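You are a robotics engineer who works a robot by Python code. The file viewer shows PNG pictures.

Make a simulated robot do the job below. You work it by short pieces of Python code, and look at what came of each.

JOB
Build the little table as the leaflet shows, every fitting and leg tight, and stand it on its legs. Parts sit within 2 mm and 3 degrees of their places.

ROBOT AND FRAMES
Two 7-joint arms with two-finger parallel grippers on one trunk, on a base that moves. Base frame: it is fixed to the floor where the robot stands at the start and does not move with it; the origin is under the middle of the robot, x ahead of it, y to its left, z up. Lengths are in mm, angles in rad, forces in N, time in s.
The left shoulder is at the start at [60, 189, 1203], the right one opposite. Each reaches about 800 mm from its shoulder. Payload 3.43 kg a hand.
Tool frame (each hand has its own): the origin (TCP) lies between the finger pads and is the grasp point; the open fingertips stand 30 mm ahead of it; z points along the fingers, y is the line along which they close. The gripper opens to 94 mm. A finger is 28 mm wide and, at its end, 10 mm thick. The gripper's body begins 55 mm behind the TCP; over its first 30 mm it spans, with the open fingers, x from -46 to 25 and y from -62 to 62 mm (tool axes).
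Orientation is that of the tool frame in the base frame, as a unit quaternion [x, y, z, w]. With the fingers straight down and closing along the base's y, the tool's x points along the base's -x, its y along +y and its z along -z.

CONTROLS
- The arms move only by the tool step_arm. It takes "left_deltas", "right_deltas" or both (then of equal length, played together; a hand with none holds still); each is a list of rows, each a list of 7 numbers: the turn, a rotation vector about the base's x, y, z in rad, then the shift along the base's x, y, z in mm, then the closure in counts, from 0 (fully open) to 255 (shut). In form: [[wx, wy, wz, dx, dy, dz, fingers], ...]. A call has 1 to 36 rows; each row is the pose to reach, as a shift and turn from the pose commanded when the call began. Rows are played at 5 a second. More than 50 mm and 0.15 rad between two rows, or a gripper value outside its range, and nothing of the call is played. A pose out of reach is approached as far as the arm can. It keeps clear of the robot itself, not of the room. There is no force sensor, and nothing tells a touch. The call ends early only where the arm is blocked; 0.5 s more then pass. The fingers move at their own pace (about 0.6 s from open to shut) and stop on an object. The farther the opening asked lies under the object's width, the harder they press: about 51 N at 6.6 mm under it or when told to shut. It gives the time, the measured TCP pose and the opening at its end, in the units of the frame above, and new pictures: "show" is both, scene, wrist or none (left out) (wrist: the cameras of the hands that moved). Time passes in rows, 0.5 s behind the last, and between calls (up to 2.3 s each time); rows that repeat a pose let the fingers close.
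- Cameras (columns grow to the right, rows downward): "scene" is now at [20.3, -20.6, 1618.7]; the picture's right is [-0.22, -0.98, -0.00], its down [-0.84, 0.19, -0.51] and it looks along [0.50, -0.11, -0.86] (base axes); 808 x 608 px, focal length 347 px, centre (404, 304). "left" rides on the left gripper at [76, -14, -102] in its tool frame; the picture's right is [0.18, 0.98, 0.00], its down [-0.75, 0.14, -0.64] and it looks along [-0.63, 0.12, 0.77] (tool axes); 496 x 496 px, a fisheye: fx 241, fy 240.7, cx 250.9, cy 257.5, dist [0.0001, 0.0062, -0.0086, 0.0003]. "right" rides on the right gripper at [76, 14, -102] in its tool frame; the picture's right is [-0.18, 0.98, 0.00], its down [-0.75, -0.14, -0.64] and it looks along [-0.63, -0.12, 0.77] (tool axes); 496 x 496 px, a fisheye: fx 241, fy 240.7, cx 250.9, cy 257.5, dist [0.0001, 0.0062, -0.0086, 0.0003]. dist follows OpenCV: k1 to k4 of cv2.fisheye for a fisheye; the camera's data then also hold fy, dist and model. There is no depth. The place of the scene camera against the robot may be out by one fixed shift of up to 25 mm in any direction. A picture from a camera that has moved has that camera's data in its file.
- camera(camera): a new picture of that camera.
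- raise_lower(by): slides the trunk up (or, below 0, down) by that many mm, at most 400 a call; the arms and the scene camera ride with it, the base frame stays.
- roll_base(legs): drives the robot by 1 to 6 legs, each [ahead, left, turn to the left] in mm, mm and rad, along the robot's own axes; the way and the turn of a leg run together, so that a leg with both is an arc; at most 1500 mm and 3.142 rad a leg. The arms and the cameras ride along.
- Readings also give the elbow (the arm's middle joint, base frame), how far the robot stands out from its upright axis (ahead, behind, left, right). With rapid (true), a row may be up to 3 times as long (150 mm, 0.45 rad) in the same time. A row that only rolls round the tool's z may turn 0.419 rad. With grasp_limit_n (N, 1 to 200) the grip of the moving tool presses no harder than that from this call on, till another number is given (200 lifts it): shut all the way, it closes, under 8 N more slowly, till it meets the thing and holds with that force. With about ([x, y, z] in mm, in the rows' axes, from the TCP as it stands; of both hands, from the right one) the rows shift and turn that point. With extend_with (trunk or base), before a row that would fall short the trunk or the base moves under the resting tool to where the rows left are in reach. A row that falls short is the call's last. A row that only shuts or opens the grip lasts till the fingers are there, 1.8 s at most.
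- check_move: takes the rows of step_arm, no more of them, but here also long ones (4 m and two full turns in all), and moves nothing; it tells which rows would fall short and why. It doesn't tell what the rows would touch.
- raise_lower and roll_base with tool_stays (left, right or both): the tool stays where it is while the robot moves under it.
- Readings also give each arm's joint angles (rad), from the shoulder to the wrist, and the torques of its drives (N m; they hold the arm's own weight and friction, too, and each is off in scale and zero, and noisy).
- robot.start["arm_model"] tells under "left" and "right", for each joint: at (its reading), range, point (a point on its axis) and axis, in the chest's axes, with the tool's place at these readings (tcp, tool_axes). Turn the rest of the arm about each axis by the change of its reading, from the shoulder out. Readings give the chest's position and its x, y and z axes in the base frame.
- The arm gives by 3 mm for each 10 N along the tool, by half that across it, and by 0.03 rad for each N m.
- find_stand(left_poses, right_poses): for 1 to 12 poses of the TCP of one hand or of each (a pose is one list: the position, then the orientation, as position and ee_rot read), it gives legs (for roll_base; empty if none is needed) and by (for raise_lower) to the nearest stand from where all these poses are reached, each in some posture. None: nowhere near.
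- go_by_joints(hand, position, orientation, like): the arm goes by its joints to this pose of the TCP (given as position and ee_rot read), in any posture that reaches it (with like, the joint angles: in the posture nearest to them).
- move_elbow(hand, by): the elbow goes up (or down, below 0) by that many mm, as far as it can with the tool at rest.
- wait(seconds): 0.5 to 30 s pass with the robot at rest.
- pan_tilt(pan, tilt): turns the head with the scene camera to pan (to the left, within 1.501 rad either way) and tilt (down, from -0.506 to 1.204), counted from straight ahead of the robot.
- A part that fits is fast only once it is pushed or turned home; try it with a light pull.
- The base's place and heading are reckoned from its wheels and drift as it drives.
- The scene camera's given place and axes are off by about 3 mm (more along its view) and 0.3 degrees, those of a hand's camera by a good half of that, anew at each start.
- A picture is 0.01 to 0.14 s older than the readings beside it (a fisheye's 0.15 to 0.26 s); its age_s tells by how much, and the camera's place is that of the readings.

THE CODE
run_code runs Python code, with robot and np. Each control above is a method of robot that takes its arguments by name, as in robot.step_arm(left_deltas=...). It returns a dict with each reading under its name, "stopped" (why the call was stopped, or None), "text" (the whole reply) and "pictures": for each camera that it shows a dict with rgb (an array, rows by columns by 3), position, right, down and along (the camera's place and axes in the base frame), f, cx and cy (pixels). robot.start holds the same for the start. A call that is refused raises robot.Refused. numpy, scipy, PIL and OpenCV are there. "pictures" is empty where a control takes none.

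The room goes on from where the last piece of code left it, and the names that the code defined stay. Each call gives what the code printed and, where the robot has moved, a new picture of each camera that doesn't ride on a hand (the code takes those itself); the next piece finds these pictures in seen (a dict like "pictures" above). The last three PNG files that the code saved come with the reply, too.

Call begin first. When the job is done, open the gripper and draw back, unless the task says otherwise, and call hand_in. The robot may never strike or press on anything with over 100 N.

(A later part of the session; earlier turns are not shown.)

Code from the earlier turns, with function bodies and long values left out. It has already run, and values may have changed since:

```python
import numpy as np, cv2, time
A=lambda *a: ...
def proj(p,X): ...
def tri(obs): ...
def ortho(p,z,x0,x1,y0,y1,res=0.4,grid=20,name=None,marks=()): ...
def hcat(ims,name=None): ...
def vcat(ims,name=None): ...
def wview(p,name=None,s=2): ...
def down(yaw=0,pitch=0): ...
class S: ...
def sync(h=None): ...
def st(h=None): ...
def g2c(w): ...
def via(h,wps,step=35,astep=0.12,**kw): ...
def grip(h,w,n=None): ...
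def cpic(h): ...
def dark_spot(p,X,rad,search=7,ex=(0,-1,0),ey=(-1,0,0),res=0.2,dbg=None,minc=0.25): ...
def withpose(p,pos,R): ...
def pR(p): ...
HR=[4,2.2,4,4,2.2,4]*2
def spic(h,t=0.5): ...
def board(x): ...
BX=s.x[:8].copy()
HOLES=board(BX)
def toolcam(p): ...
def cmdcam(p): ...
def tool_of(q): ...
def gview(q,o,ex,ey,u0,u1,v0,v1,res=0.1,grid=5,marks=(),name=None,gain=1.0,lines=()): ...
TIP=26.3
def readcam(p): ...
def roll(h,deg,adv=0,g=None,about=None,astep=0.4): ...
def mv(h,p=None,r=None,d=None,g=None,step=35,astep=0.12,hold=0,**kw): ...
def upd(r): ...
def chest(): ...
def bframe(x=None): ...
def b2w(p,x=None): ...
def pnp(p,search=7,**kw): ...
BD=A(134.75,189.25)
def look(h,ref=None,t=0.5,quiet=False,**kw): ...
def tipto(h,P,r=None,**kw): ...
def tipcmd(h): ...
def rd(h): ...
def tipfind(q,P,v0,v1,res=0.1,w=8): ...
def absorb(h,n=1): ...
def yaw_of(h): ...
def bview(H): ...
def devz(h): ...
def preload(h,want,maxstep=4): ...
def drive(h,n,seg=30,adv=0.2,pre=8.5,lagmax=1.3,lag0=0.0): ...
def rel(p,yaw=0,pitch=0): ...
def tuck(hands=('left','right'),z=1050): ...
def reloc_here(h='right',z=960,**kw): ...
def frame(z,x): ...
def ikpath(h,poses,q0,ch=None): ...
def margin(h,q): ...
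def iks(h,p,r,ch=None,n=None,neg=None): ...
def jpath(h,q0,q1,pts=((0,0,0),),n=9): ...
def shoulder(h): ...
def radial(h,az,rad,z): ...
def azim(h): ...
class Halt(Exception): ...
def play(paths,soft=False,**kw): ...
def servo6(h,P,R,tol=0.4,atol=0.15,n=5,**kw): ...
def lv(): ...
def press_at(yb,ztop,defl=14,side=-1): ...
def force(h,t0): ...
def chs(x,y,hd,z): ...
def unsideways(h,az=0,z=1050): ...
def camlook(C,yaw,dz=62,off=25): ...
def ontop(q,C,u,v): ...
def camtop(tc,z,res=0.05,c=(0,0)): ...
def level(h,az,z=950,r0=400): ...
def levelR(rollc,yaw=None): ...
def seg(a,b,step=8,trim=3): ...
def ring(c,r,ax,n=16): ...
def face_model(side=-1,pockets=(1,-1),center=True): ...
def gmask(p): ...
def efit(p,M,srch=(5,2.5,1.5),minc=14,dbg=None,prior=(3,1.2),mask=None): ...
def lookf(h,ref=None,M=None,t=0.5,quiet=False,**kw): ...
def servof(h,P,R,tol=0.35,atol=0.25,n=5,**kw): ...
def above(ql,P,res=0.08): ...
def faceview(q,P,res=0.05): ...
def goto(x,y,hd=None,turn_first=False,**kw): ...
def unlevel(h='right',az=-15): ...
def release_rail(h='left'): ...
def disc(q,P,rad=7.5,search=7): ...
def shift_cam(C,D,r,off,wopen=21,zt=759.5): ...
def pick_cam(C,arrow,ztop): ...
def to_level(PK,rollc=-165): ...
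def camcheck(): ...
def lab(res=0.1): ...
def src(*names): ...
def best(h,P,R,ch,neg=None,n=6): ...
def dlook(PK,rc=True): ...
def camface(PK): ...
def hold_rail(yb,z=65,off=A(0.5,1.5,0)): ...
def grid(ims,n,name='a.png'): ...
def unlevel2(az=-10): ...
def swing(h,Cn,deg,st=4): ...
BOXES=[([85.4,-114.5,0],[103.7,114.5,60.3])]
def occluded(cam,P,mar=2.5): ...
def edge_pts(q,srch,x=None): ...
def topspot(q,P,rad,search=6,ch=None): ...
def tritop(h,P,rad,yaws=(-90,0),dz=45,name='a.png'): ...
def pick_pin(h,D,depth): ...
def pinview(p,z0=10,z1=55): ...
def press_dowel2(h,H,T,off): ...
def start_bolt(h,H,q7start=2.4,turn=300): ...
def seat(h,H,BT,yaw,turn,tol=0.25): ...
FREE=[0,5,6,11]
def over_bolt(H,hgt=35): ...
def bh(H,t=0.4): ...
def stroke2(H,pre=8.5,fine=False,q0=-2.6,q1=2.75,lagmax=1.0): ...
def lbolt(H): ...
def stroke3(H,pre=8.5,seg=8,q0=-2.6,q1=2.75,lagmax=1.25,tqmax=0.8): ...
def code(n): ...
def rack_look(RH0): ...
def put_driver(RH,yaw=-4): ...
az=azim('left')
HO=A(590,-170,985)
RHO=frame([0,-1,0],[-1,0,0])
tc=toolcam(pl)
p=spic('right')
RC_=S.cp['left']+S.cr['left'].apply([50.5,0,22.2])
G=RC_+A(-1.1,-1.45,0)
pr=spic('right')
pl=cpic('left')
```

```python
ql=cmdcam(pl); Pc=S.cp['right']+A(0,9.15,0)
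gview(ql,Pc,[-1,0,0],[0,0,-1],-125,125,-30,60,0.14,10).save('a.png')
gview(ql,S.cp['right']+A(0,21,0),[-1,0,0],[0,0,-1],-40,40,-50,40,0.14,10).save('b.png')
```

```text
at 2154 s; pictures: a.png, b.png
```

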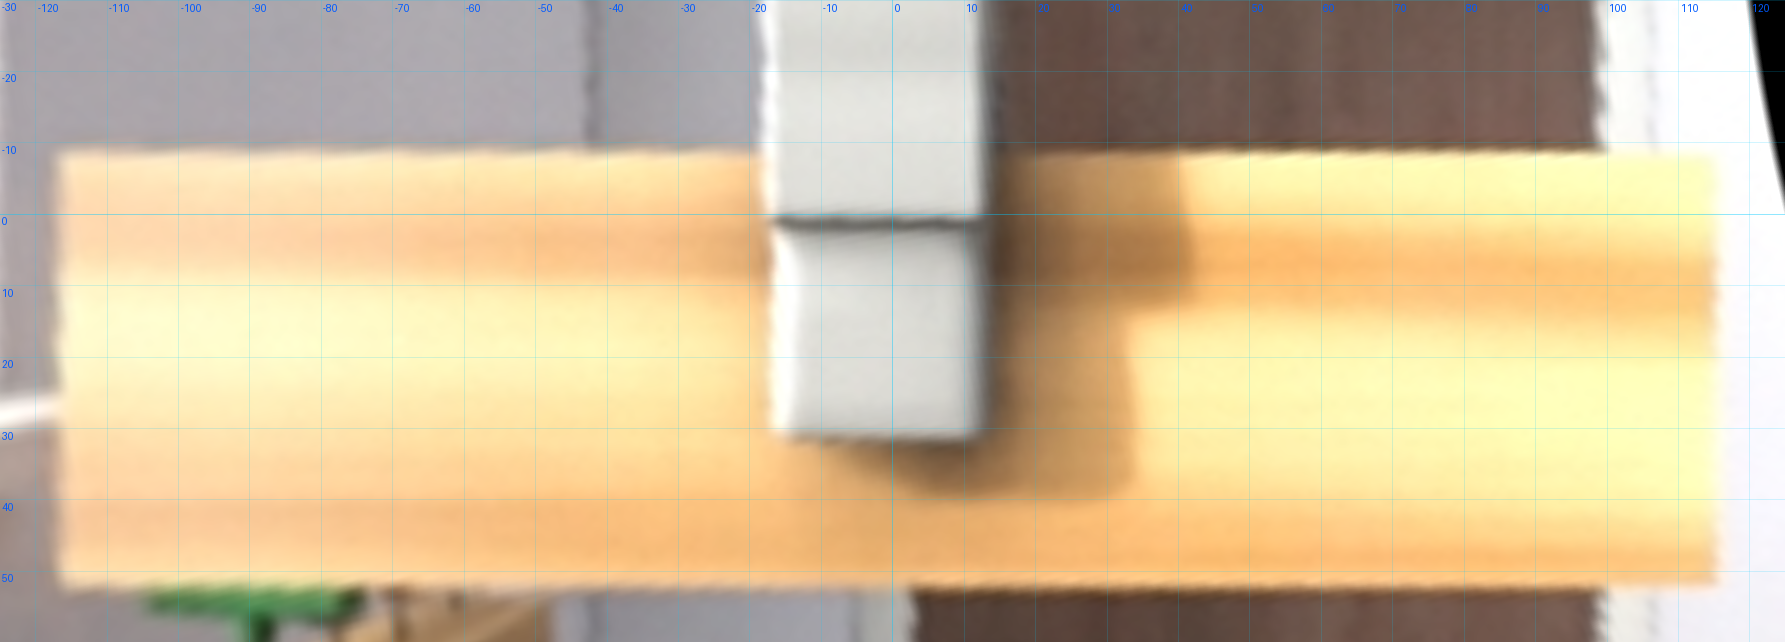

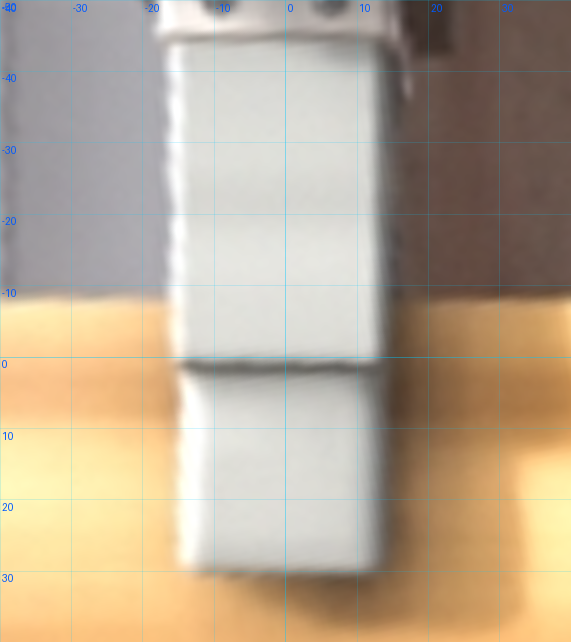

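```python
RM=b2w([-94.56,0,0]); yawR=BX[3]-90
grip('left',40); mv('left',[470,40,900]); mv('left',[440,25,835],step=15)
mv('right',[540,-250,960],down(yawR,0),astep=0.1); mv('right',RM+A(0,0,110))
mv('right',RM+A(0,0,84),step=12)
T,R,q=servo6('right',RM+A(0,-0.2,82),down(yawR,0)); pl=cpic('left'); ql=pnp(cmdcam(pl)) or cmdcam(pl); print(ql.get('n'),ql.get('ne'))
hcat([wview(q,s=1.4),gview(ql,HOLES[7],[-1,0,0],[0,0,-1],-25,25,-100,8,0.15,lines=[[b2w([-94.56+s_*9.15,114.6,z]) for z,s_ in((32,1),(92,1),(92,-1),(32,-1),(32,1))]])],'a.png')
```

```text
servo6 5 err [ 0.07 -0.32 -0.43] [-0.   -0.04 -0.01] n 1 18
0 21
at 2169 s; pictures: scene, a.png
```

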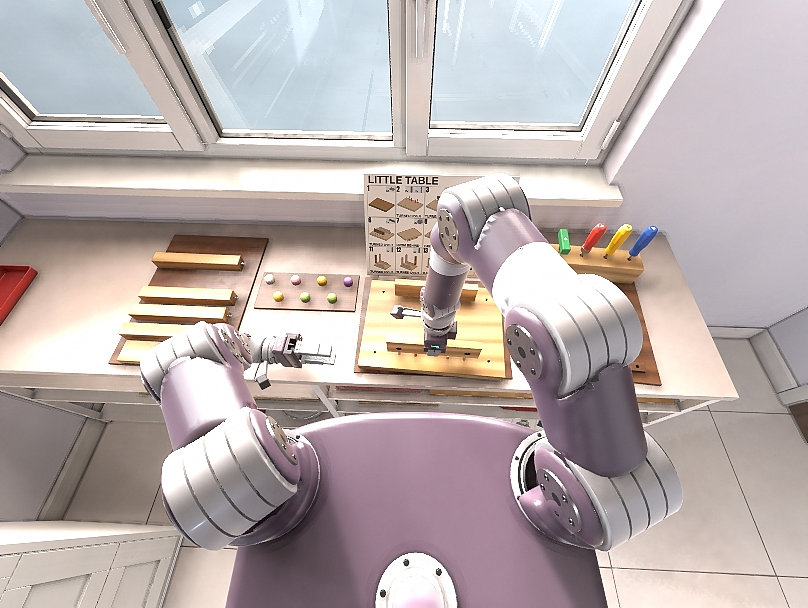

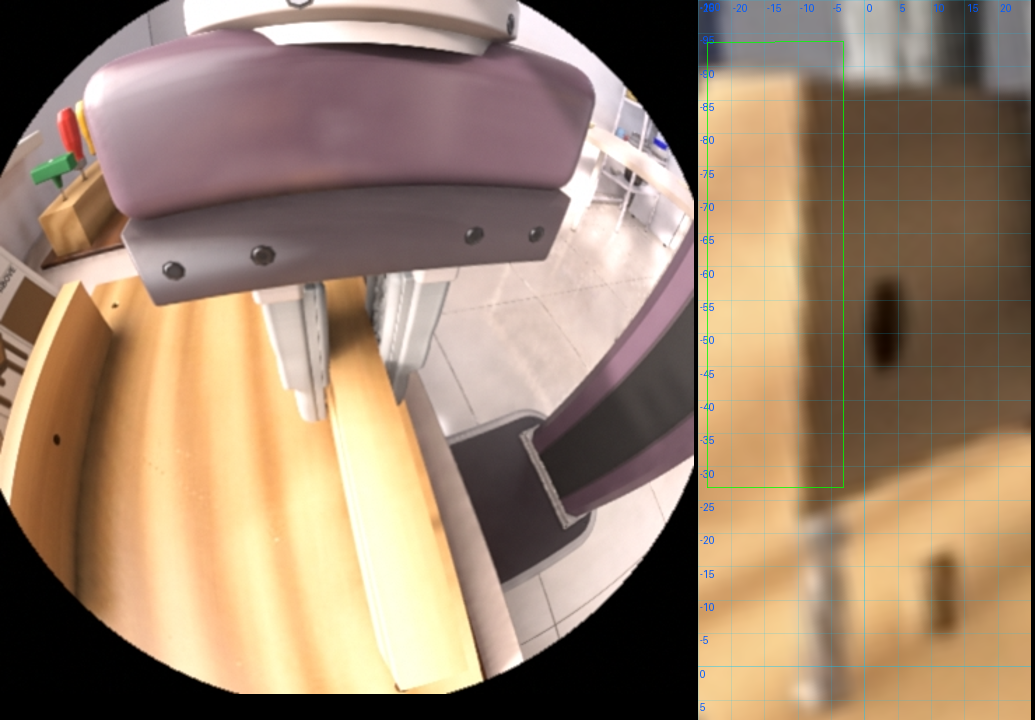

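```python
RINGS=[([85.4,0,30],3.5,[-1,0,0])]
def occ_many(o,P,boxes,mar=0.0):
    d=P-o; out=np.zeros(len(P),bool)
    for lo,hi in boxes:
        with np.errstate(divide='ignore',invalid='ignore'):
            t0=(A(lo)-mar-o)/d; t1=(A(hi)+mar-o)/d
        a=np.minimum(t0,t1).max(1); b=np.maximum(t0,t1).min(1); L=np.linalg.norm(d,axis=1)
        out|=(a<b)&(b>0)&(a<1-(6+3*mar)/L)
    return out
def model2(cam,x=None):
    c,R=bframe(x) if x is not None else bframe(); o=R.inv().apply(A(cam)-c); M=[]; allb=[([-BD[0],-BD[1],-24],[BD[0],BD[1],0])]+list(BOXES)
    for bi,(lo,hi) in enumerate(allb):
        B=np.array([lo,hi],float); Mi=[]
        for ax in range(3):
            j,k=[i for i in range(3) if i!=ax]
            for sj in(0,1):
                for sk in(0,1):
                    if k==2 and sk==0: continue
                    fj=(o[j]-B[sj,j])*(2*sj-1); fk_=(o[k]-B[sk,k])*(2*sk-1)
                    if fj<=0 and fk_<=0: continue
                    a=np.zeros(3); a[j]=B[sj,j]; a[k]=B[sk,k]; b=a.copy(); a[ax]=B[0,ax]; b[ax]=B[1,ax]
                    D=np.linalg.norm((a+b)/2-o)
                    if 0<fj<0.12*D or 0<fk_<0.12*D:
                        if fj>0 and fk_>0: continue
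                    Mi+=seg(a,b,10 if B[1,ax]-B[0,ax]>100 else 6)
        if Mi:
            oc=occ_many(o,np.array([m[0] for m in Mi]),[b for i,b in enumerate(allb) if i!=bi],1.5); M+=[m for m,z in zip(Mi,oc) if not z]
    Mi=[]
    for j in FREE: Mi+=ring(R.inv().apply(board(BX if x is None else x)[j]-c),HR[j],[0,0,1],10)
    for p,r,n in RINGS:
        if (o-A(p))@A(n)>0.25*np.linalg.norm(o-A(p)): Mi+=ring(p,r,n,12 if r<5 else 18)
    if Mi:
        oc=occ_many(o,np.array([m[0] for m in Mi]),allb,0); M+=[m for m,z in zip(Mi,oc) if not z]
    return [(c+R.apply(p),R.apply(t)) for p,t in M]
HELD={'left':[],'right':[]}
def fullmask(p):
    m=gmask(p).astype(np.uint8); tc=toolcam(p)
    for lo,hi in HELD[p['h']]:
        n=int(max(np.array(hi)-lo)/20)+1; ax=int(np.argmax(np.array(hi)-lo)); e=np.linspace(lo[ax],hi[ax],n+1)
        for i in range(n):
            l=A(lo); h_=A(hi); l[ax]=e[i]; h_[ax]=e[i+1]
            P=np.array([[x,y,z] for x in np.linspace(l[0]-2,h_[0]+2,3) for y in np.linspace(l[1]-2,h_[1]+2,3) for z in np.linspace(l[2]-2,h_[2]+2,3)]); uv=proj(tc,P); uv=uv[uv[:,0]>-500]
            if len(uv)>2: cv2.fillConvexPoly(m,cv2.convexHull(uv.astype(np.int32)),1)
    return m>0
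def lookm(h,ref=None,t=0.5,quiet=False,**kw):
    p=spic(h,t) if t else cpic(h); q0=cmdcam(p) if np.linalg.norm(p['tcp']-p['cp'])<4.5 else readcam(p)
    q=efit(q0,model2(q0['position']),mask=fullmask(p),**kw)
    if q is None: print('no fit'); q=q0; q['n']=0; q['ne']=0; q['res']=9
    T,R=tool_of(q)
    if not quiet: print(h,'n',q['n'],q['ne'],'res %.2f'%q['res'],'rel',(T-(0 if ref is None else ref)).round(2),'true-cmd',(T-p['cp']).round(2),'rot',np.degrees((R*p['cr'].inv()).as_rotvec()).round(2),'read-cmd',(p['tcp']-p['cp']).round(1),'w',S.w[h])
    return T,R,q
HELD['right']=[([-114.5,-9.2,-10],[114.5,9.2,50])]
look('right',RM); T,R,q=lookm('right',RM,dbg='a.png'); lookm('left',dbg='b.png',srch=(9,5,2.5,1.5),prior=(6,3))
```

```text
right n 1 18 res 0.36 rel [ 0.07 -0.45 81.62] true-cmd [-0.76 -1.95  1.33] rot [-0.06 -0.07  0.06] read-cmd [ 0.2 -0.4  0.3] w 21.9
right n 43 50 res 0.08 rel [ 0.41 -0.21 81.4 ] true-cmd [-0.41 -1.7   1.11] rot [-0.25  0.15  0.11] read-cmd [ 0.2 -0.4  0.3] w 21.9
left n 79 101 res 0.14 rel [435.36  28.4  843.64] true-cmd [-4.64  3.4   8.64] rot [ 0.8  -0.28  0.12] read-cmd [-0.3 -0.7  0. ] w 40.2
at 2171 s; pictures: scene, a.png, b.png
```

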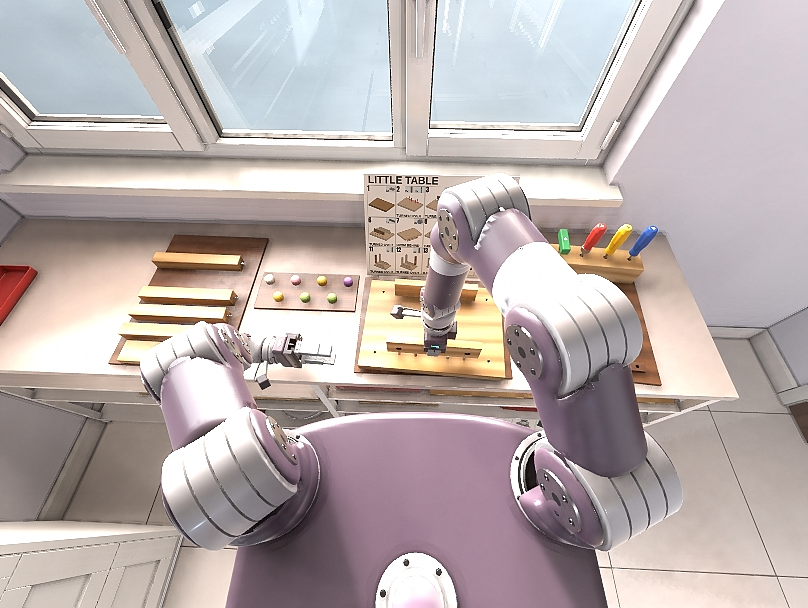

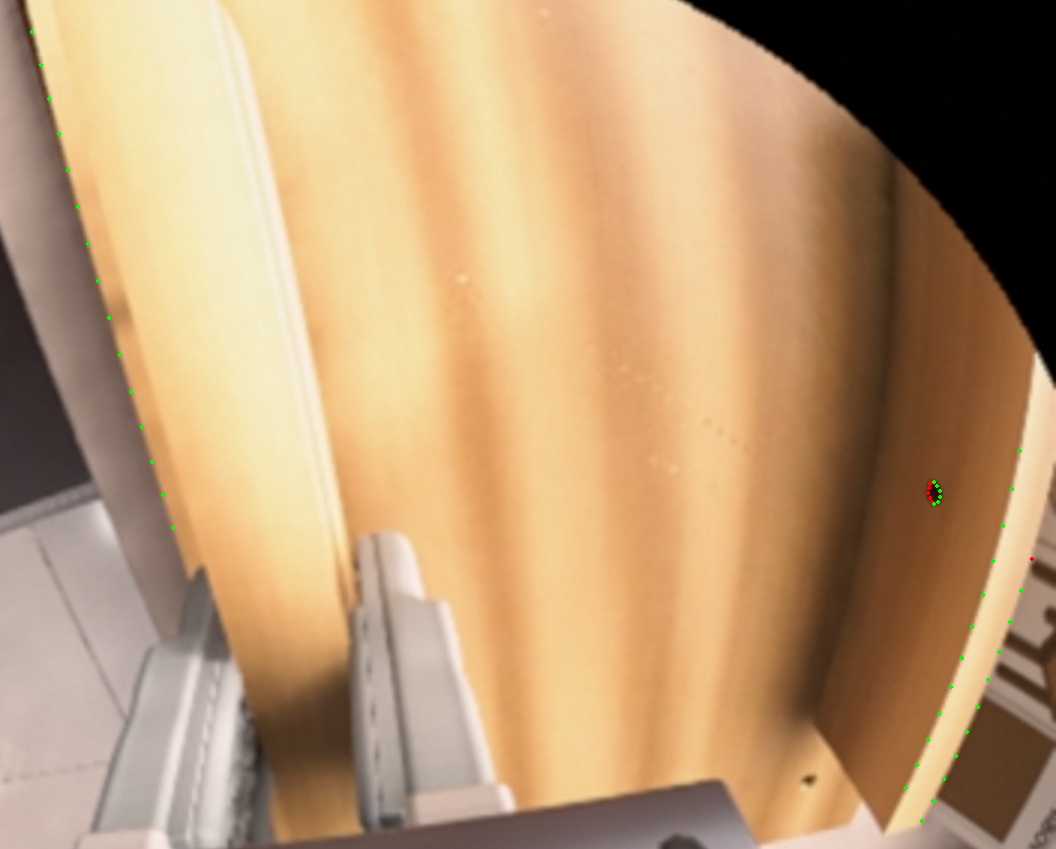

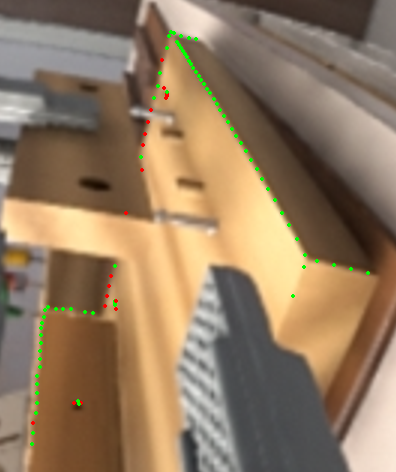

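```python
Tl,Rl,QL=lookm('left',srch=(9,5,2.5,1.5),prior=(6,3),quiet=True)
def lv(): 
    ql=withpose(cpic('left'),QL['position'],pR(QL)); return gview(ql,HOLES[7],[-1,0,0],[0,0,-1],-20,25,-75,10,0.2)
mv('right',d=[-0.3,0,0]); ims=[]; T,R,q=lookm('right',RM); OFF=T-S.cp['right']
for dz in(-7,-4,-5,-4,-4):
    mv('right',d=[0,0,dz],step=2.5); T,R,q=lookm('right',RM); ims.append(lv())
    if (T-S.cp['right']-OFF)[2]>3.5: break
hcat(ims,'a.png')
```

```text
right n 43 50 res 0.09 rel [ 0.38  0.38 81.2 ] true-cmd [-0.14 -1.11  0.91] rot [-0.25  0.19  0.11] read-cmd [ 1.2 -0.   1.4] w 21.9
right n 41 47 res 0.10 rel [-0.98  0.07 74.24] true-cmd [-1.5  -1.42  0.95] rot [-0.25  0.14  0.11] read-cmd [-1.2  0.5  0.5] w 21.9
right n 39 46 res 0.08 rel [ 0.18 -0.25 70.21] true-cmd [-0.34 -1.74  0.92] rot [0.   0.13 0.07] read-cmd [ 0.3 -0.4 -0.4] w 21.9
right n 37 44 res 0.09 rel [-0.04  0.45 65.84] true-cmd [-0.56 -1.05  1.56] rot [-0.04  0.09  0.03] read-cmd [-0.   0.3  0.7] w 21.9
right n 36 41 res 0.14 rel [-0.02  0.03 62.2 ] true-cmd [-0.54 -1.46  1.91] rot [-0.07  0.15  0.01] read-cmd [-1.7 -0.5  0.5] w 21.9
right n 35 40 res 0.12 rel [-0.09 -0.06 59.73] true-cmd [-0.62 -1.55  3.44] rot [-0.04  0.13 -0.03] read-cmd [0.1 0.1 1.7] w 21.9
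at 2178 s; pictures: scene, a.png
```

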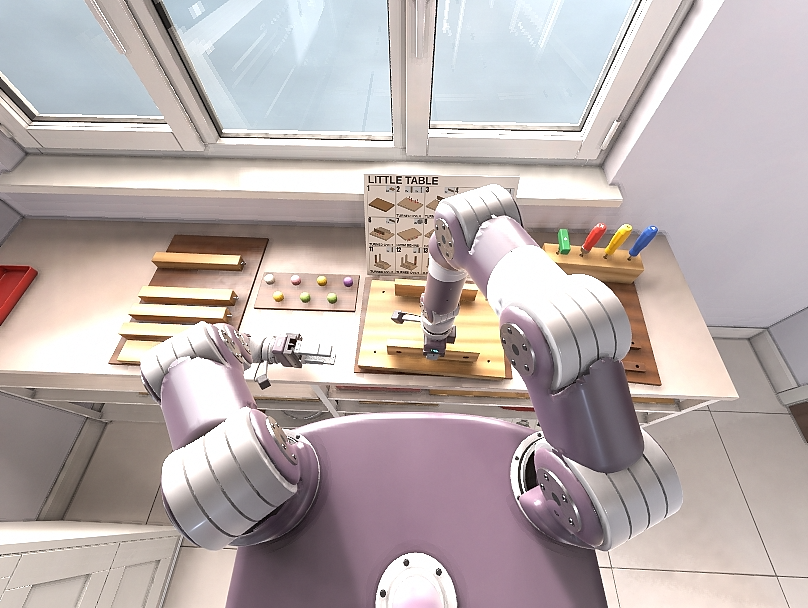

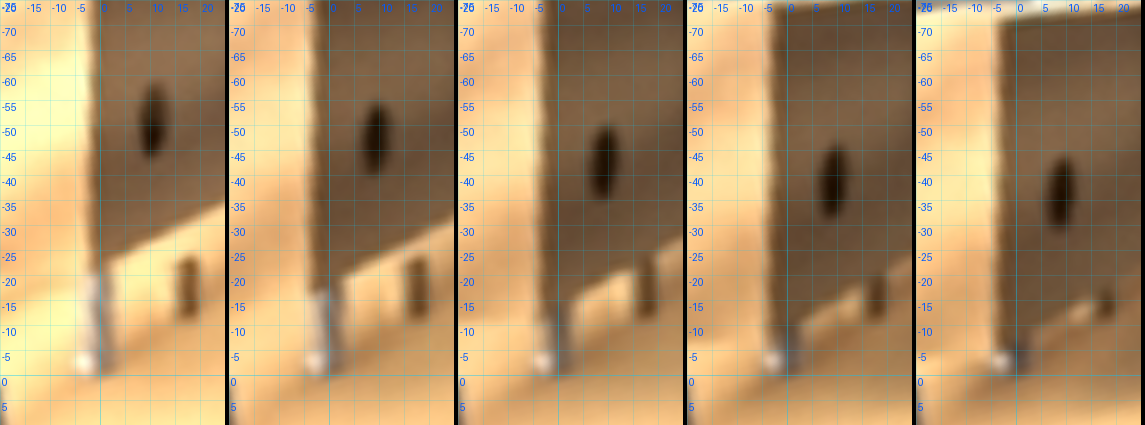

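```python
ims=[]
for dz in(-5,-4,-4,-4,-3):
    ok=mv('right',d=[0,0,dz],step=2.5,soft=True); T,R,q=lookm('right',RM); ims.append(lv())
    if not ok or (T-S.cp['right']-OFF)[2]>11: break
print(ok)
mv('right',d=[0,0,(T-S.cp['right']-OFF)[2]],step=4); grip('right',40); mv('right',d=[0,0,55],step=15); grip('right',0); HELD['right']=[]
T,R,q=lookm('right',RM); ims.append(lv()); hcat(ims,'a.png')
```

```text
right n 34 41 res 0.13 rel [ 0.01  0.52 57.86] true-cmd [-0.51 -0.98  6.57] rot [-0.08  0.16  0.01] read-cmd [-1.1  1.4  5.2] w 21.9
right n 33 40 res 0.13 rel [ 0.05  0.5  56.38] true-cmd [-0.48 -1.    9.09] rot [-0.09  0.17  0.01] read-cmd [-0.3  0.2  7.6] w 21.9
right n 34 40 res 0.13 rel [ 0.18  0.59 54.95] true-cmd [-0.34 -0.91 11.66] rot [-0.11  0.15  0.02] read-cmd [ 0.8 -0.2 10.7] w 21.9
right n 32 39 res 0.14 rel [ 0.19  0.21 53.6 ] true-cmd [-0.33 -1.28 14.31] rot [-0.13 -0.01  0.04] read-cmd [-0.6  0.5 13. ] w 21.9
True
right n 58 67 res 0.07 rel [  0.48   0.13 108.69] true-cmd [-0.04 -1.36  1.01] rot [-0.23  0.2  -0.03] read-cmd [0.5 0.3 0.2] w 0.0
at 2188 s; pictures: scene, a.png
```

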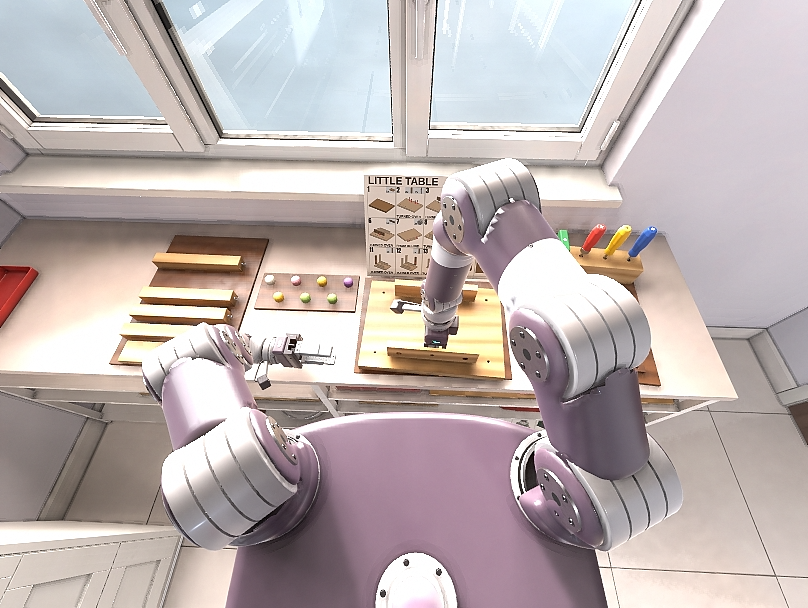

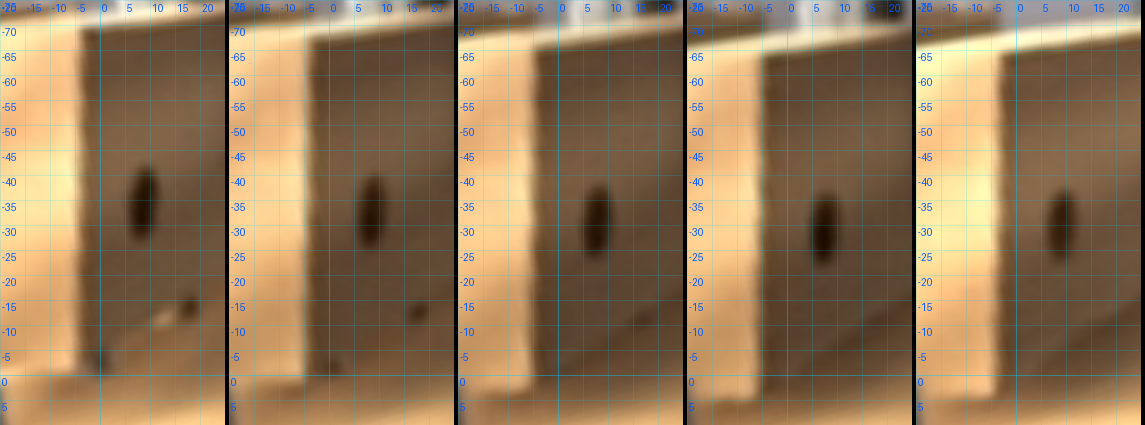

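```python
BOXES=[([85.4,-114.5,0],[103.7,114.5,60.3]),([-103.7,-114.5,0],[-85.4,114.5,64])]
SKIP={2}
def model2(cam,x=None):
    c,R=bframe(x) if x is not None else bframe(); o=R.inv().apply(A(cam)-c); M=[]; allb=[([-BD[0],-BD[1],-24],[BD[0],BD[1],0])]+list(BOXES)
    for bi,(lo,hi) in enumerate(allb):
        if bi in SKIP: continue
        B=np.array([lo,hi],float); Mi=[]
        for ax in range(3):
            j,k=[i for i in range(3) if i!=ax]
            for sj in(0,1):
                for sk in(0,1):
                    if k==2 and sk==0: continue
                    fj=(o[j]-B[sj,j])*(2*sj-1); fk_=(o[k]-B[sk,k])*(2*sk-1)
                    if fj<=0 and fk_<=0: continue
                    a=np.zeros(3); a[j]=B[sj,j]; a[k]=B[sk,k]; b=a.copy(); a[ax]=B[0,ax]; b[ax]=B[1,ax]
                    D=np.linalg.norm((a+b)/2-o)
                    if 0<fj<0.12*D or 0<fk_<0.12*D:
                        if fj>0 and fk_>0: continue
                    Mi+=seg(a,b,10 if B[1,ax]-B[0,ax]>100 else 6)
        if Mi:
            oc=occ_many(o,np.array([m[0] for m in Mi]),[b for i,b in enumerate(allb) if i!=bi],1.5); M+=[m for m,z in zip(Mi,oc) if not z]
    Mi=[]
    for j in FREE: Mi+=ring(R.inv().apply(board(BX if x is None else x)[j]-c),HR[j],[0,0,1],10)
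    for p,r,n in RINGS:
        if (o-A(p))@A(n)>0.25*np.linalg.norm(o-A(p)): Mi+=ring(p,r,n,12 if r<5 else 18)
    if Mi:
        oc=occ_many(o,np.array([m[0] for m in Mi]),allb,0); M+=[m for m,z in zip(Mi,oc) if not z]
    return [(c+R.apply(p),R.apply(t)) for p,t in M]
look_old=look; look=lookm
OFF=T-S.cp['right']; zt=64
for k in range(3):
    a=press_at(80,zt,16.5); b_=press_at(-80,zt,16.5)
    if abs(zt-max(a,b_))<0.15: break
    zt=max(a,b_)
lv().save('a.png')
```

```text
y 80 top 64.98 -> 63.49 defl 15.0 n 87 100
y -80 top 63.99 -> 63.14 defl 15.6 n 53 61
y 80 top 62.87 -> 62.06 defl 15.7 n 85 99
y -80 top 62.87 -> 62.08 defl 15.7 n 53 60
y 80 top 61.55 -> 61.18 defl 16.1 n 84 99
STOPPED: stopped in row 3 (right hand): the arm was blocked; the commanded pose is now the measured one
TEXT: ['stopped in row 3 (right hand): the arm was blocked; the commanded pose is now the measured one']
right pos [ 483.704 -327.858  861.723] err [ 1.304 -0.273 16.578] rerr(deg) [-0.3 -0.1  0.2] w 0.0 q [-0.18  0.76  0.72  1.62 -0.14  0.04  1.97] tq [  0.7 -11.5  -3.9  -0.9  -0.3  -0.4   0. ] t 2224.2
y -80 top 61.76 -> 61.82 defl -0.0 n 52 61
at 2226 s; pictures: scene, a.png
```

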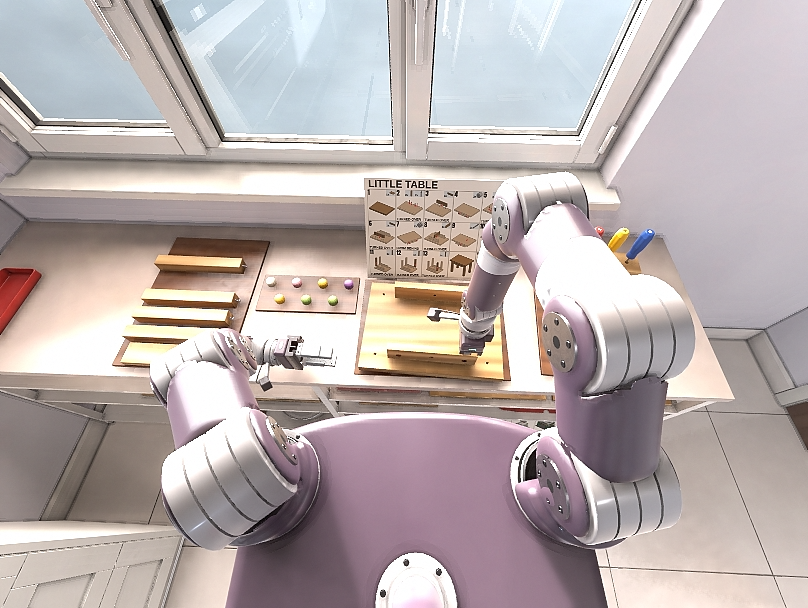

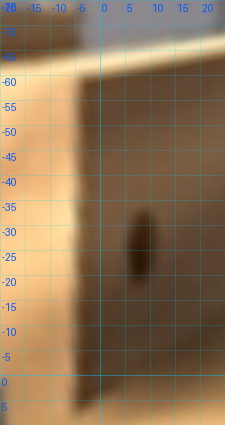

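```python
absorb('right'); mv('right',r=down(yawR,0)); OFF=np.zeros(3); zt=61.6
for k in range(3):
    b_=press_at(-88,zt,17); 
    if abs(S.cp['right']-S.pos['right']).max()<0.01: absorb('right')
    a=press_at(88,zt,17); 
    if abs(zt-max(a,b_))<0.12: break
    zt=max(a,b_)
mv('right',d=[0,0,15]); press_at(0,60.3,5,side=1); mv('right',d=[0,0,15]); press_at(0,60.3,5,side=-1)
```

```text
absorb [ 0.65 -1.69 -0.64] [ 0.1   0.09 -0.1 ] 52 59
y -88 top 61.39 -> 61.51 defl 17.1 n 53 63
y 88 top 61.15 -> 61.10 defl 17.0 n 89 104
y 0 top 59.79 -> 60.44 defl 5.7 n 46 49
y 0 top 61.46 -> 61.61 defl 5.1 n 53 60
at 2249 s; pictures: scene
```

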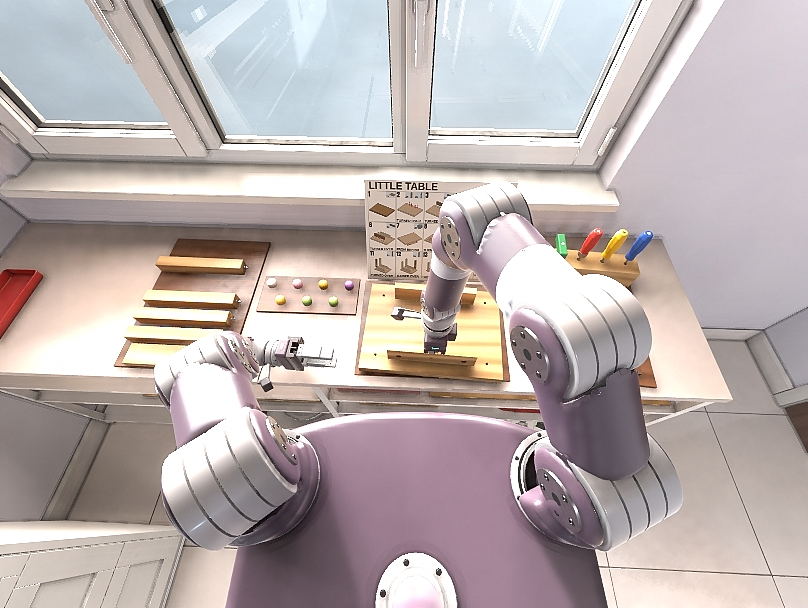

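```python
def touch(P,defl=3):
    mv('right',P+A(0,0,TIP+6),step=15); mv('right',P+A(0,0,TIP-defl),step=3); T1,_,q=lookm('right',quiet=True); T2,_,q2=look_old('right',t=0,quiet=True)
    print('m %.2f old %.2f read %.2f'%(T1[2]-BX[2]-TIP,T2[2]-BX[2]-TIP,S.pos['right'][2]-BX[2]-TIP),q['n'],q2['n'],q2['ne']); mv('right',d=[0,0,defl+8],step=8)
mv('right',d=[0,0,10]); mv('right',b2w([-94.56,85,100])); touch(b2w([-94.56,85,61]))
mv('right',b2w([-45,85,105])); touch(b2w([-45,85,0])); mv('right',b2w([-45,85,110]))
mv('right',b2w([94.56,85,105])); touch(b2w([94.56,85,60.3])); mv('right',b2w([0,-50,170]))
mv('left',[420,-50,822],step=15); Tl,Rl,ql=lookm('left',srch=(9,5,2.5,1.5),prior=(6,3))
vcat([gview(ql,b2w([-103.7,0,0]),[0,-1,0],[0,0,-1],-125,0,-70,10,0.1),gview(ql,b2w([-94.56,114.5,0]),[-1,0,0],[0,0,-1],-25,25,-70,10,0.1)],'a.png')
```

```text
m 61.13 old 60.72 read 59.83 86 2 23
m 0.95 old 0.68 read 1.23 61 2 19
m 61.06 old 61.53 read 59.93 76 2 36
left n 28 32 res 0.09 rel [421.48 -53.66 826.76] true-cmd [ 1.48 -3.66  4.76] rot [ 0.11  3.22 -0.13] read-cmd [ 0.2 -1.9  0. ] w 40.2
at 2267 s; pictures: scene, a.png
```

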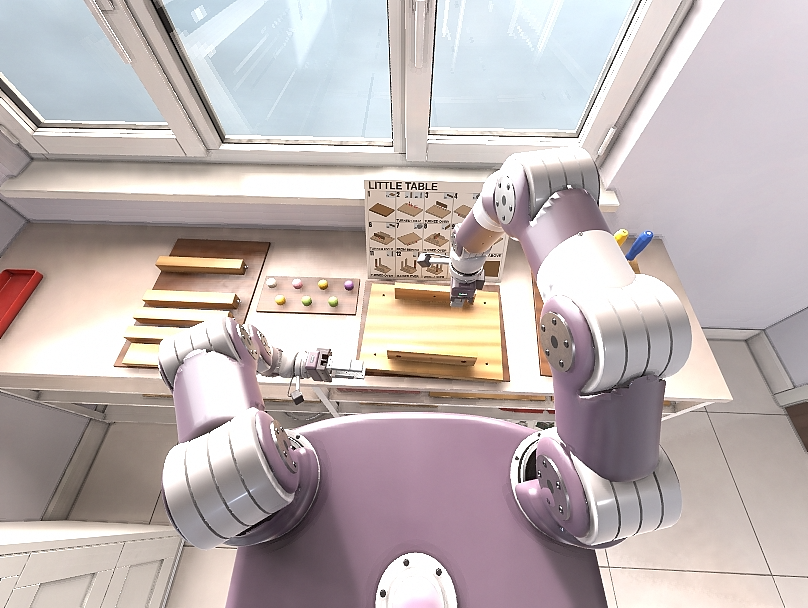

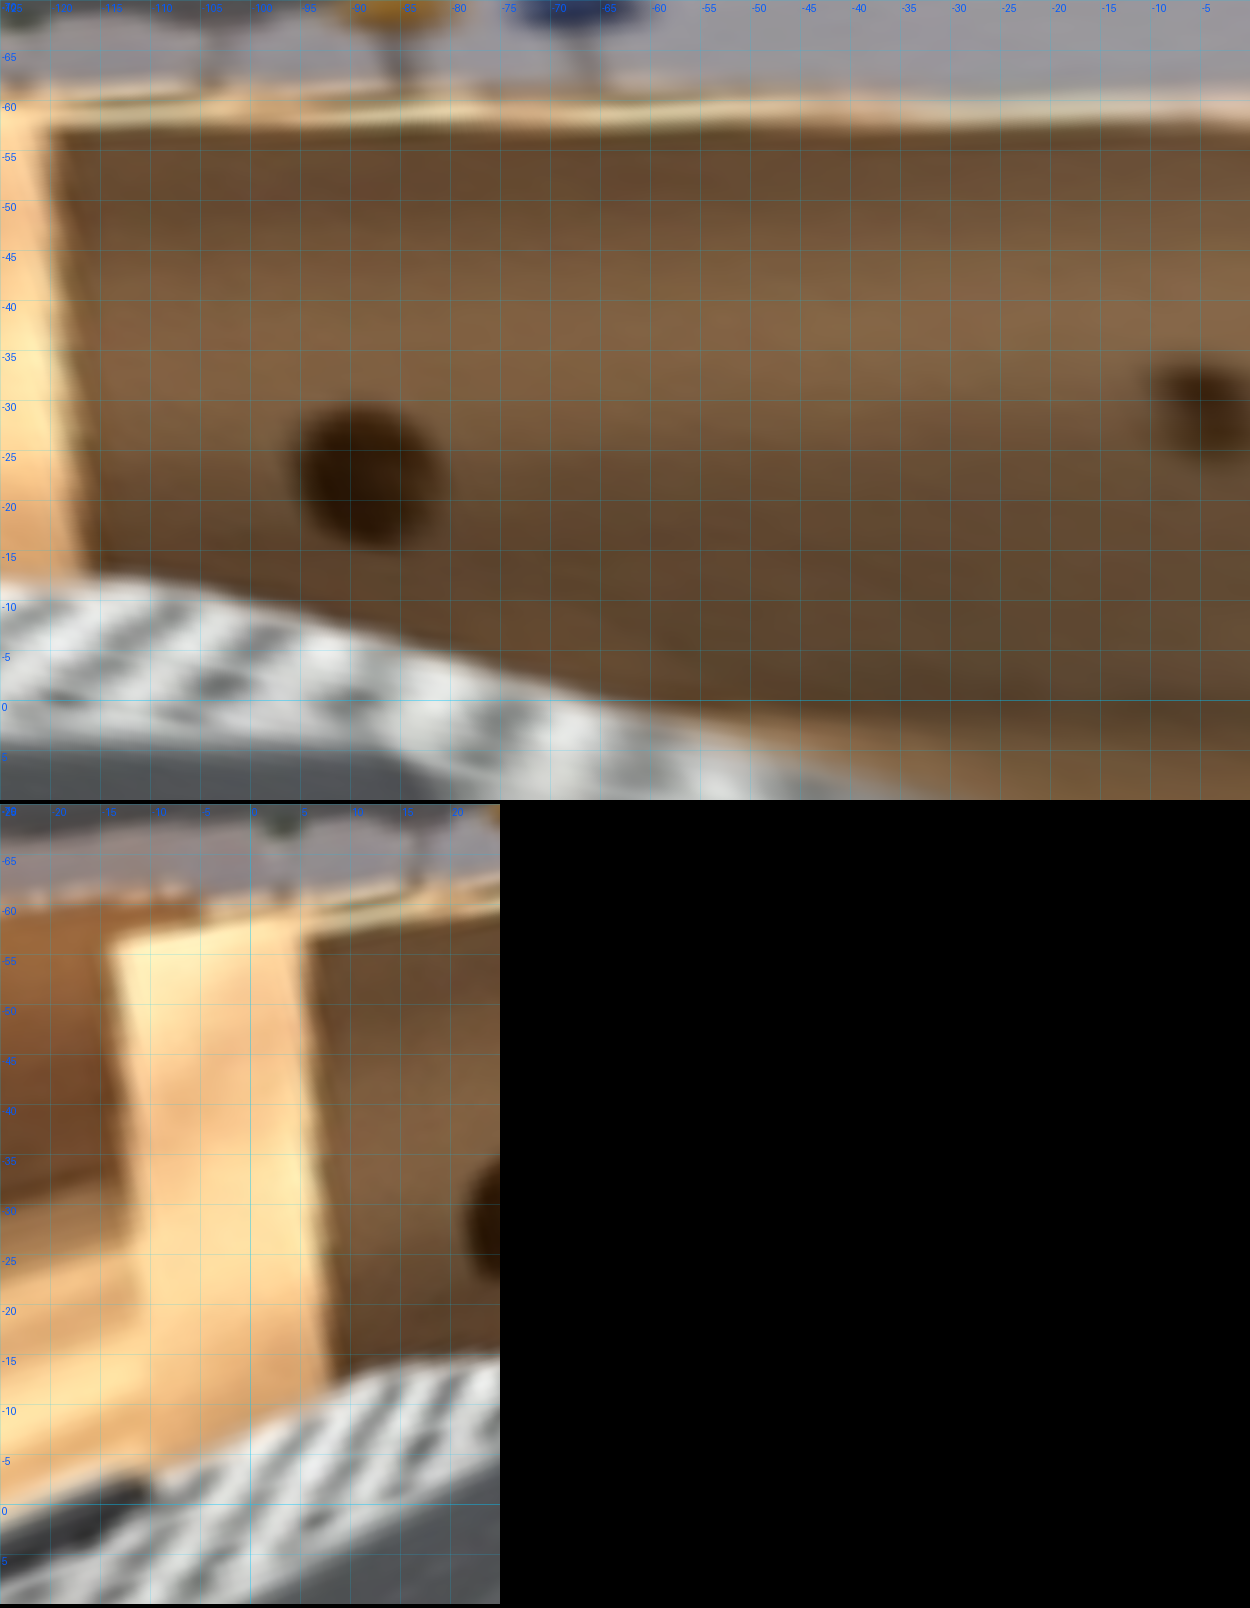

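```python
mv('left',[440,25,840],step=15)
mv('right',b2w([-94.56,-85,130]),down(BX[3]+30,0),astep=0.14); roll('right',-60,astep=0.3); mv('right',b2w([-94.56,-85,100])); touch(b2w([-94.56,-85,61]))
mv('right',b2w([-45,-85,105])); touch(b2w([-45,-85,0])); mv('right',b2w([-45,-85,110]))
mv('right',b2w([94.56,-85,105])); touch(b2w([94.56,-85,60.3])); mv('right',b2w([0,-100,190]))
```

```text
m 62.92 old 60.65 read 59.53 82 2 38
m 1.41 old -2.24 read 0.03 51 1 22
m 59.41 old 61.59 read 59.63 57 2 23
at 2288 s; pictures: scene
```

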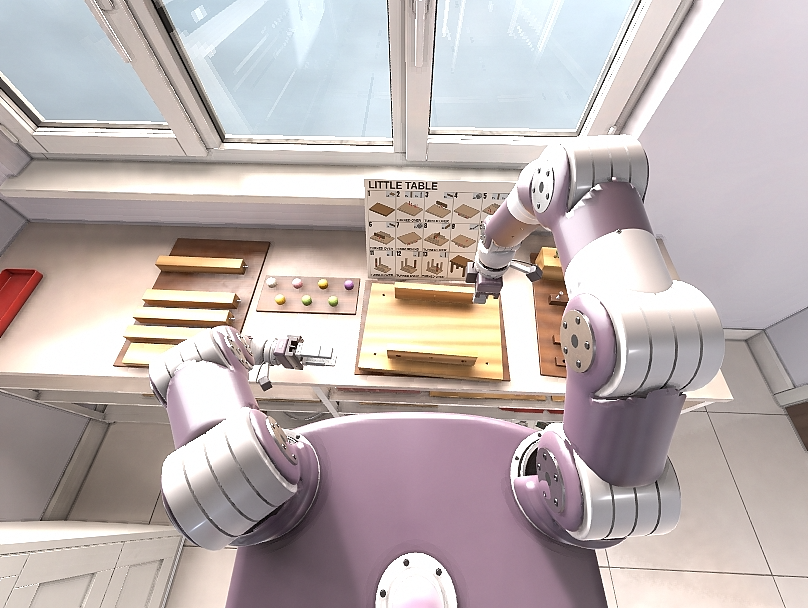

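```python
BOXES=[([85.4,-114.5,0],[103.7,114.5,60.3]),([-103.7,-114.5,0],[-85.4,114.5,60.3])]; SKIP=set()
RINGS=[([s_*x_,0,30],3.5,[s_*n_,0,0]) for s_ in(1,-1) for x_,n_ in((85.4,-1),(103.7,1))]+[([-103.7,y_,24.2],7.4,[-1,0,0]) for y_ in(84.66,-84.66)]
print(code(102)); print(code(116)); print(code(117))
mv('right',[520,-420,1030],down(0,0),astep=0.14)
mv('left',[520,0,980]); unsideways('left',0,1060); tuck()
goto(135,-560,0); upd(robot.raise_lower(by=1170-chest()[0][2])); sync()
vs=reloc_here('left',980); tuck(('left',))
mv('right',[640,-715,900],down(0,0),g=g2c(60)); q=cmdcam(spic('right')); ortho(q,765,600,720,-780,-600,0.18,10,'a.png')
```

```text
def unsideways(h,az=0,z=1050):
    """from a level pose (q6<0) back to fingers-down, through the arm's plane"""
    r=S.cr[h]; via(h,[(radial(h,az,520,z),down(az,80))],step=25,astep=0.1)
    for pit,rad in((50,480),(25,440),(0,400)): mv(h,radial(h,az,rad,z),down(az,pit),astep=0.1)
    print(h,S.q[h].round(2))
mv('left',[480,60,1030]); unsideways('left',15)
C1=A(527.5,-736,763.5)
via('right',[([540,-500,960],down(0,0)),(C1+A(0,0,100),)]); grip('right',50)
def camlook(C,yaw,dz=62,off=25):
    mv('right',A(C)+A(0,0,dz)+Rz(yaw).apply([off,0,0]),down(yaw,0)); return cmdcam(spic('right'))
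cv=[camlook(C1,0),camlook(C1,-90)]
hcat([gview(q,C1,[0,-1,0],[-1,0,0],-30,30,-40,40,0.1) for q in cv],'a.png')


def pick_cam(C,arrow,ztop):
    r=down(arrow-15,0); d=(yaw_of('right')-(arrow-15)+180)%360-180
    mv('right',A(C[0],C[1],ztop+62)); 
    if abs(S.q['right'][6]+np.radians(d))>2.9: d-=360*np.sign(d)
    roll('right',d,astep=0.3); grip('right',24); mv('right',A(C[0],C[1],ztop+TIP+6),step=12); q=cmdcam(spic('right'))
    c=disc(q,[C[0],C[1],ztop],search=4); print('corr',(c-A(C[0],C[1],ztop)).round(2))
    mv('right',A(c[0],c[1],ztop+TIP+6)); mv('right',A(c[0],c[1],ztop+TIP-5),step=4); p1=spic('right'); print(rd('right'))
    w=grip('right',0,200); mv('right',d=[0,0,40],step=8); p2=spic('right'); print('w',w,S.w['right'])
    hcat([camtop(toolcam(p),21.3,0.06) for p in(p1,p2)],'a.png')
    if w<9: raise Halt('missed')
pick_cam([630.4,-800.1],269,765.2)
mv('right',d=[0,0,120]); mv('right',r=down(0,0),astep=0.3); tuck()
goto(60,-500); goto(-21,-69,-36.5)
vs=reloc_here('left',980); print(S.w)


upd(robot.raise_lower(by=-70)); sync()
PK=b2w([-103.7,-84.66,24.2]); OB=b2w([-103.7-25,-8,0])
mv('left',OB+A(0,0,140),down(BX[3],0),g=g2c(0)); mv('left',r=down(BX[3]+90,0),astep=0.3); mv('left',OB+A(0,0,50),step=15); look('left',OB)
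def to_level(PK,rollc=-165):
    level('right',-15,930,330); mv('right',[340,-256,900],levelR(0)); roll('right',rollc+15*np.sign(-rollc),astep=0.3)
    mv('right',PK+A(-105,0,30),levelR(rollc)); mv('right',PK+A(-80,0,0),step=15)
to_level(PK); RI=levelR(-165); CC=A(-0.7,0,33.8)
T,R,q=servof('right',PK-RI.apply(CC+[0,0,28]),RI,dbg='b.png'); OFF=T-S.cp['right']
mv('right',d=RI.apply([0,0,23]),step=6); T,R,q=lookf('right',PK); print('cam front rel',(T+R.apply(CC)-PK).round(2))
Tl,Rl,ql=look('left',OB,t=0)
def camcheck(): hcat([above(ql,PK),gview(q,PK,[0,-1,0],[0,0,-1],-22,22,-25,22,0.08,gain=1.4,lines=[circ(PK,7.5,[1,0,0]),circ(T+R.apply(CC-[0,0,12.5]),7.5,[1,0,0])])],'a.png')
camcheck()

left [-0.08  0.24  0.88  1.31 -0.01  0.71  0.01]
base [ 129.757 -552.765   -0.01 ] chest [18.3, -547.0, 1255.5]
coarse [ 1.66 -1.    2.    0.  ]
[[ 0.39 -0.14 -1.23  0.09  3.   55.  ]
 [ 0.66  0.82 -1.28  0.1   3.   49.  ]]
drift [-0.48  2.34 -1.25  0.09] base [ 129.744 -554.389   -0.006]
at 2317 s; pictures: scene, a.png
```

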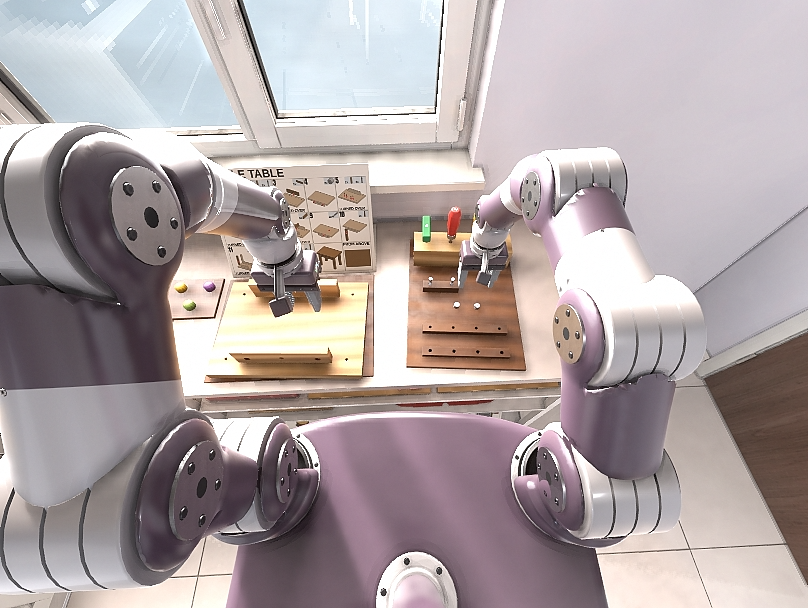

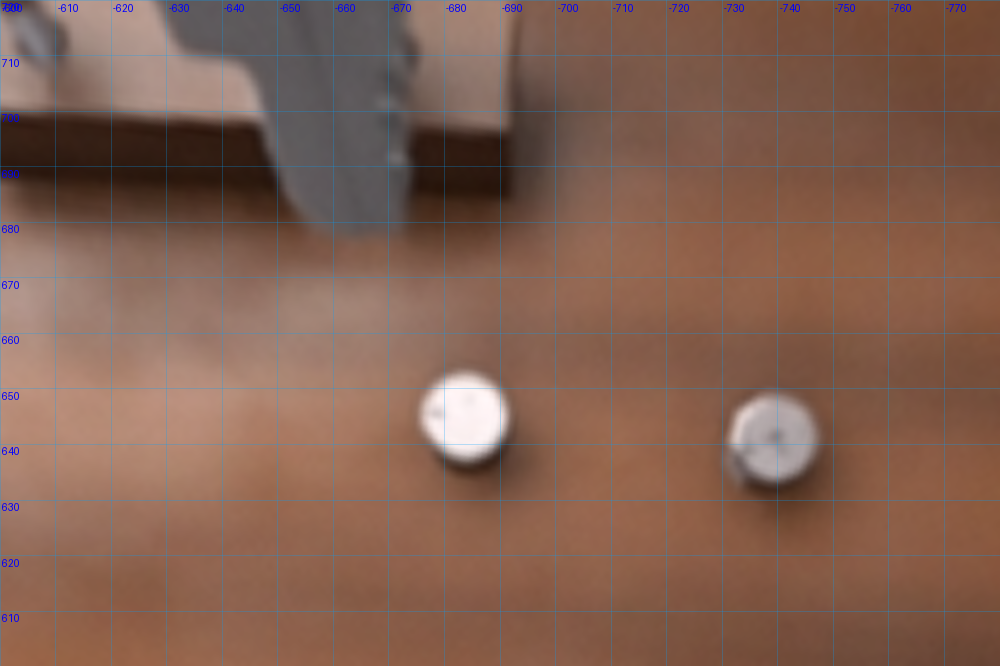

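```python
def camtri(C):
    cv=[camlook(C,0),camlook(C,90)]; X=A(C)
    for it in range(2):
        X,e=tri([(q,proj(q,disc(q,X,search=4))) for q in cv])
    print(X.round(2),e); return X,[gview(q,X,[0,-1,0],[-1,0,0],-10,10,-10,10,0.045) for q in cv]
CA,ia=camtri([641,-739.3,765]); mv('right',d=[0,0,20]); CB,ib=camtri([645,-683.7,765]); grid(ia+ib,4)
```

```text
[ 639.96 -739.48  765.77] [0.23, 0.23]
[ 643.32 -684.18  767.91] [0.16, 0.16]
at 2330 s; pictures: scene, a.png
```

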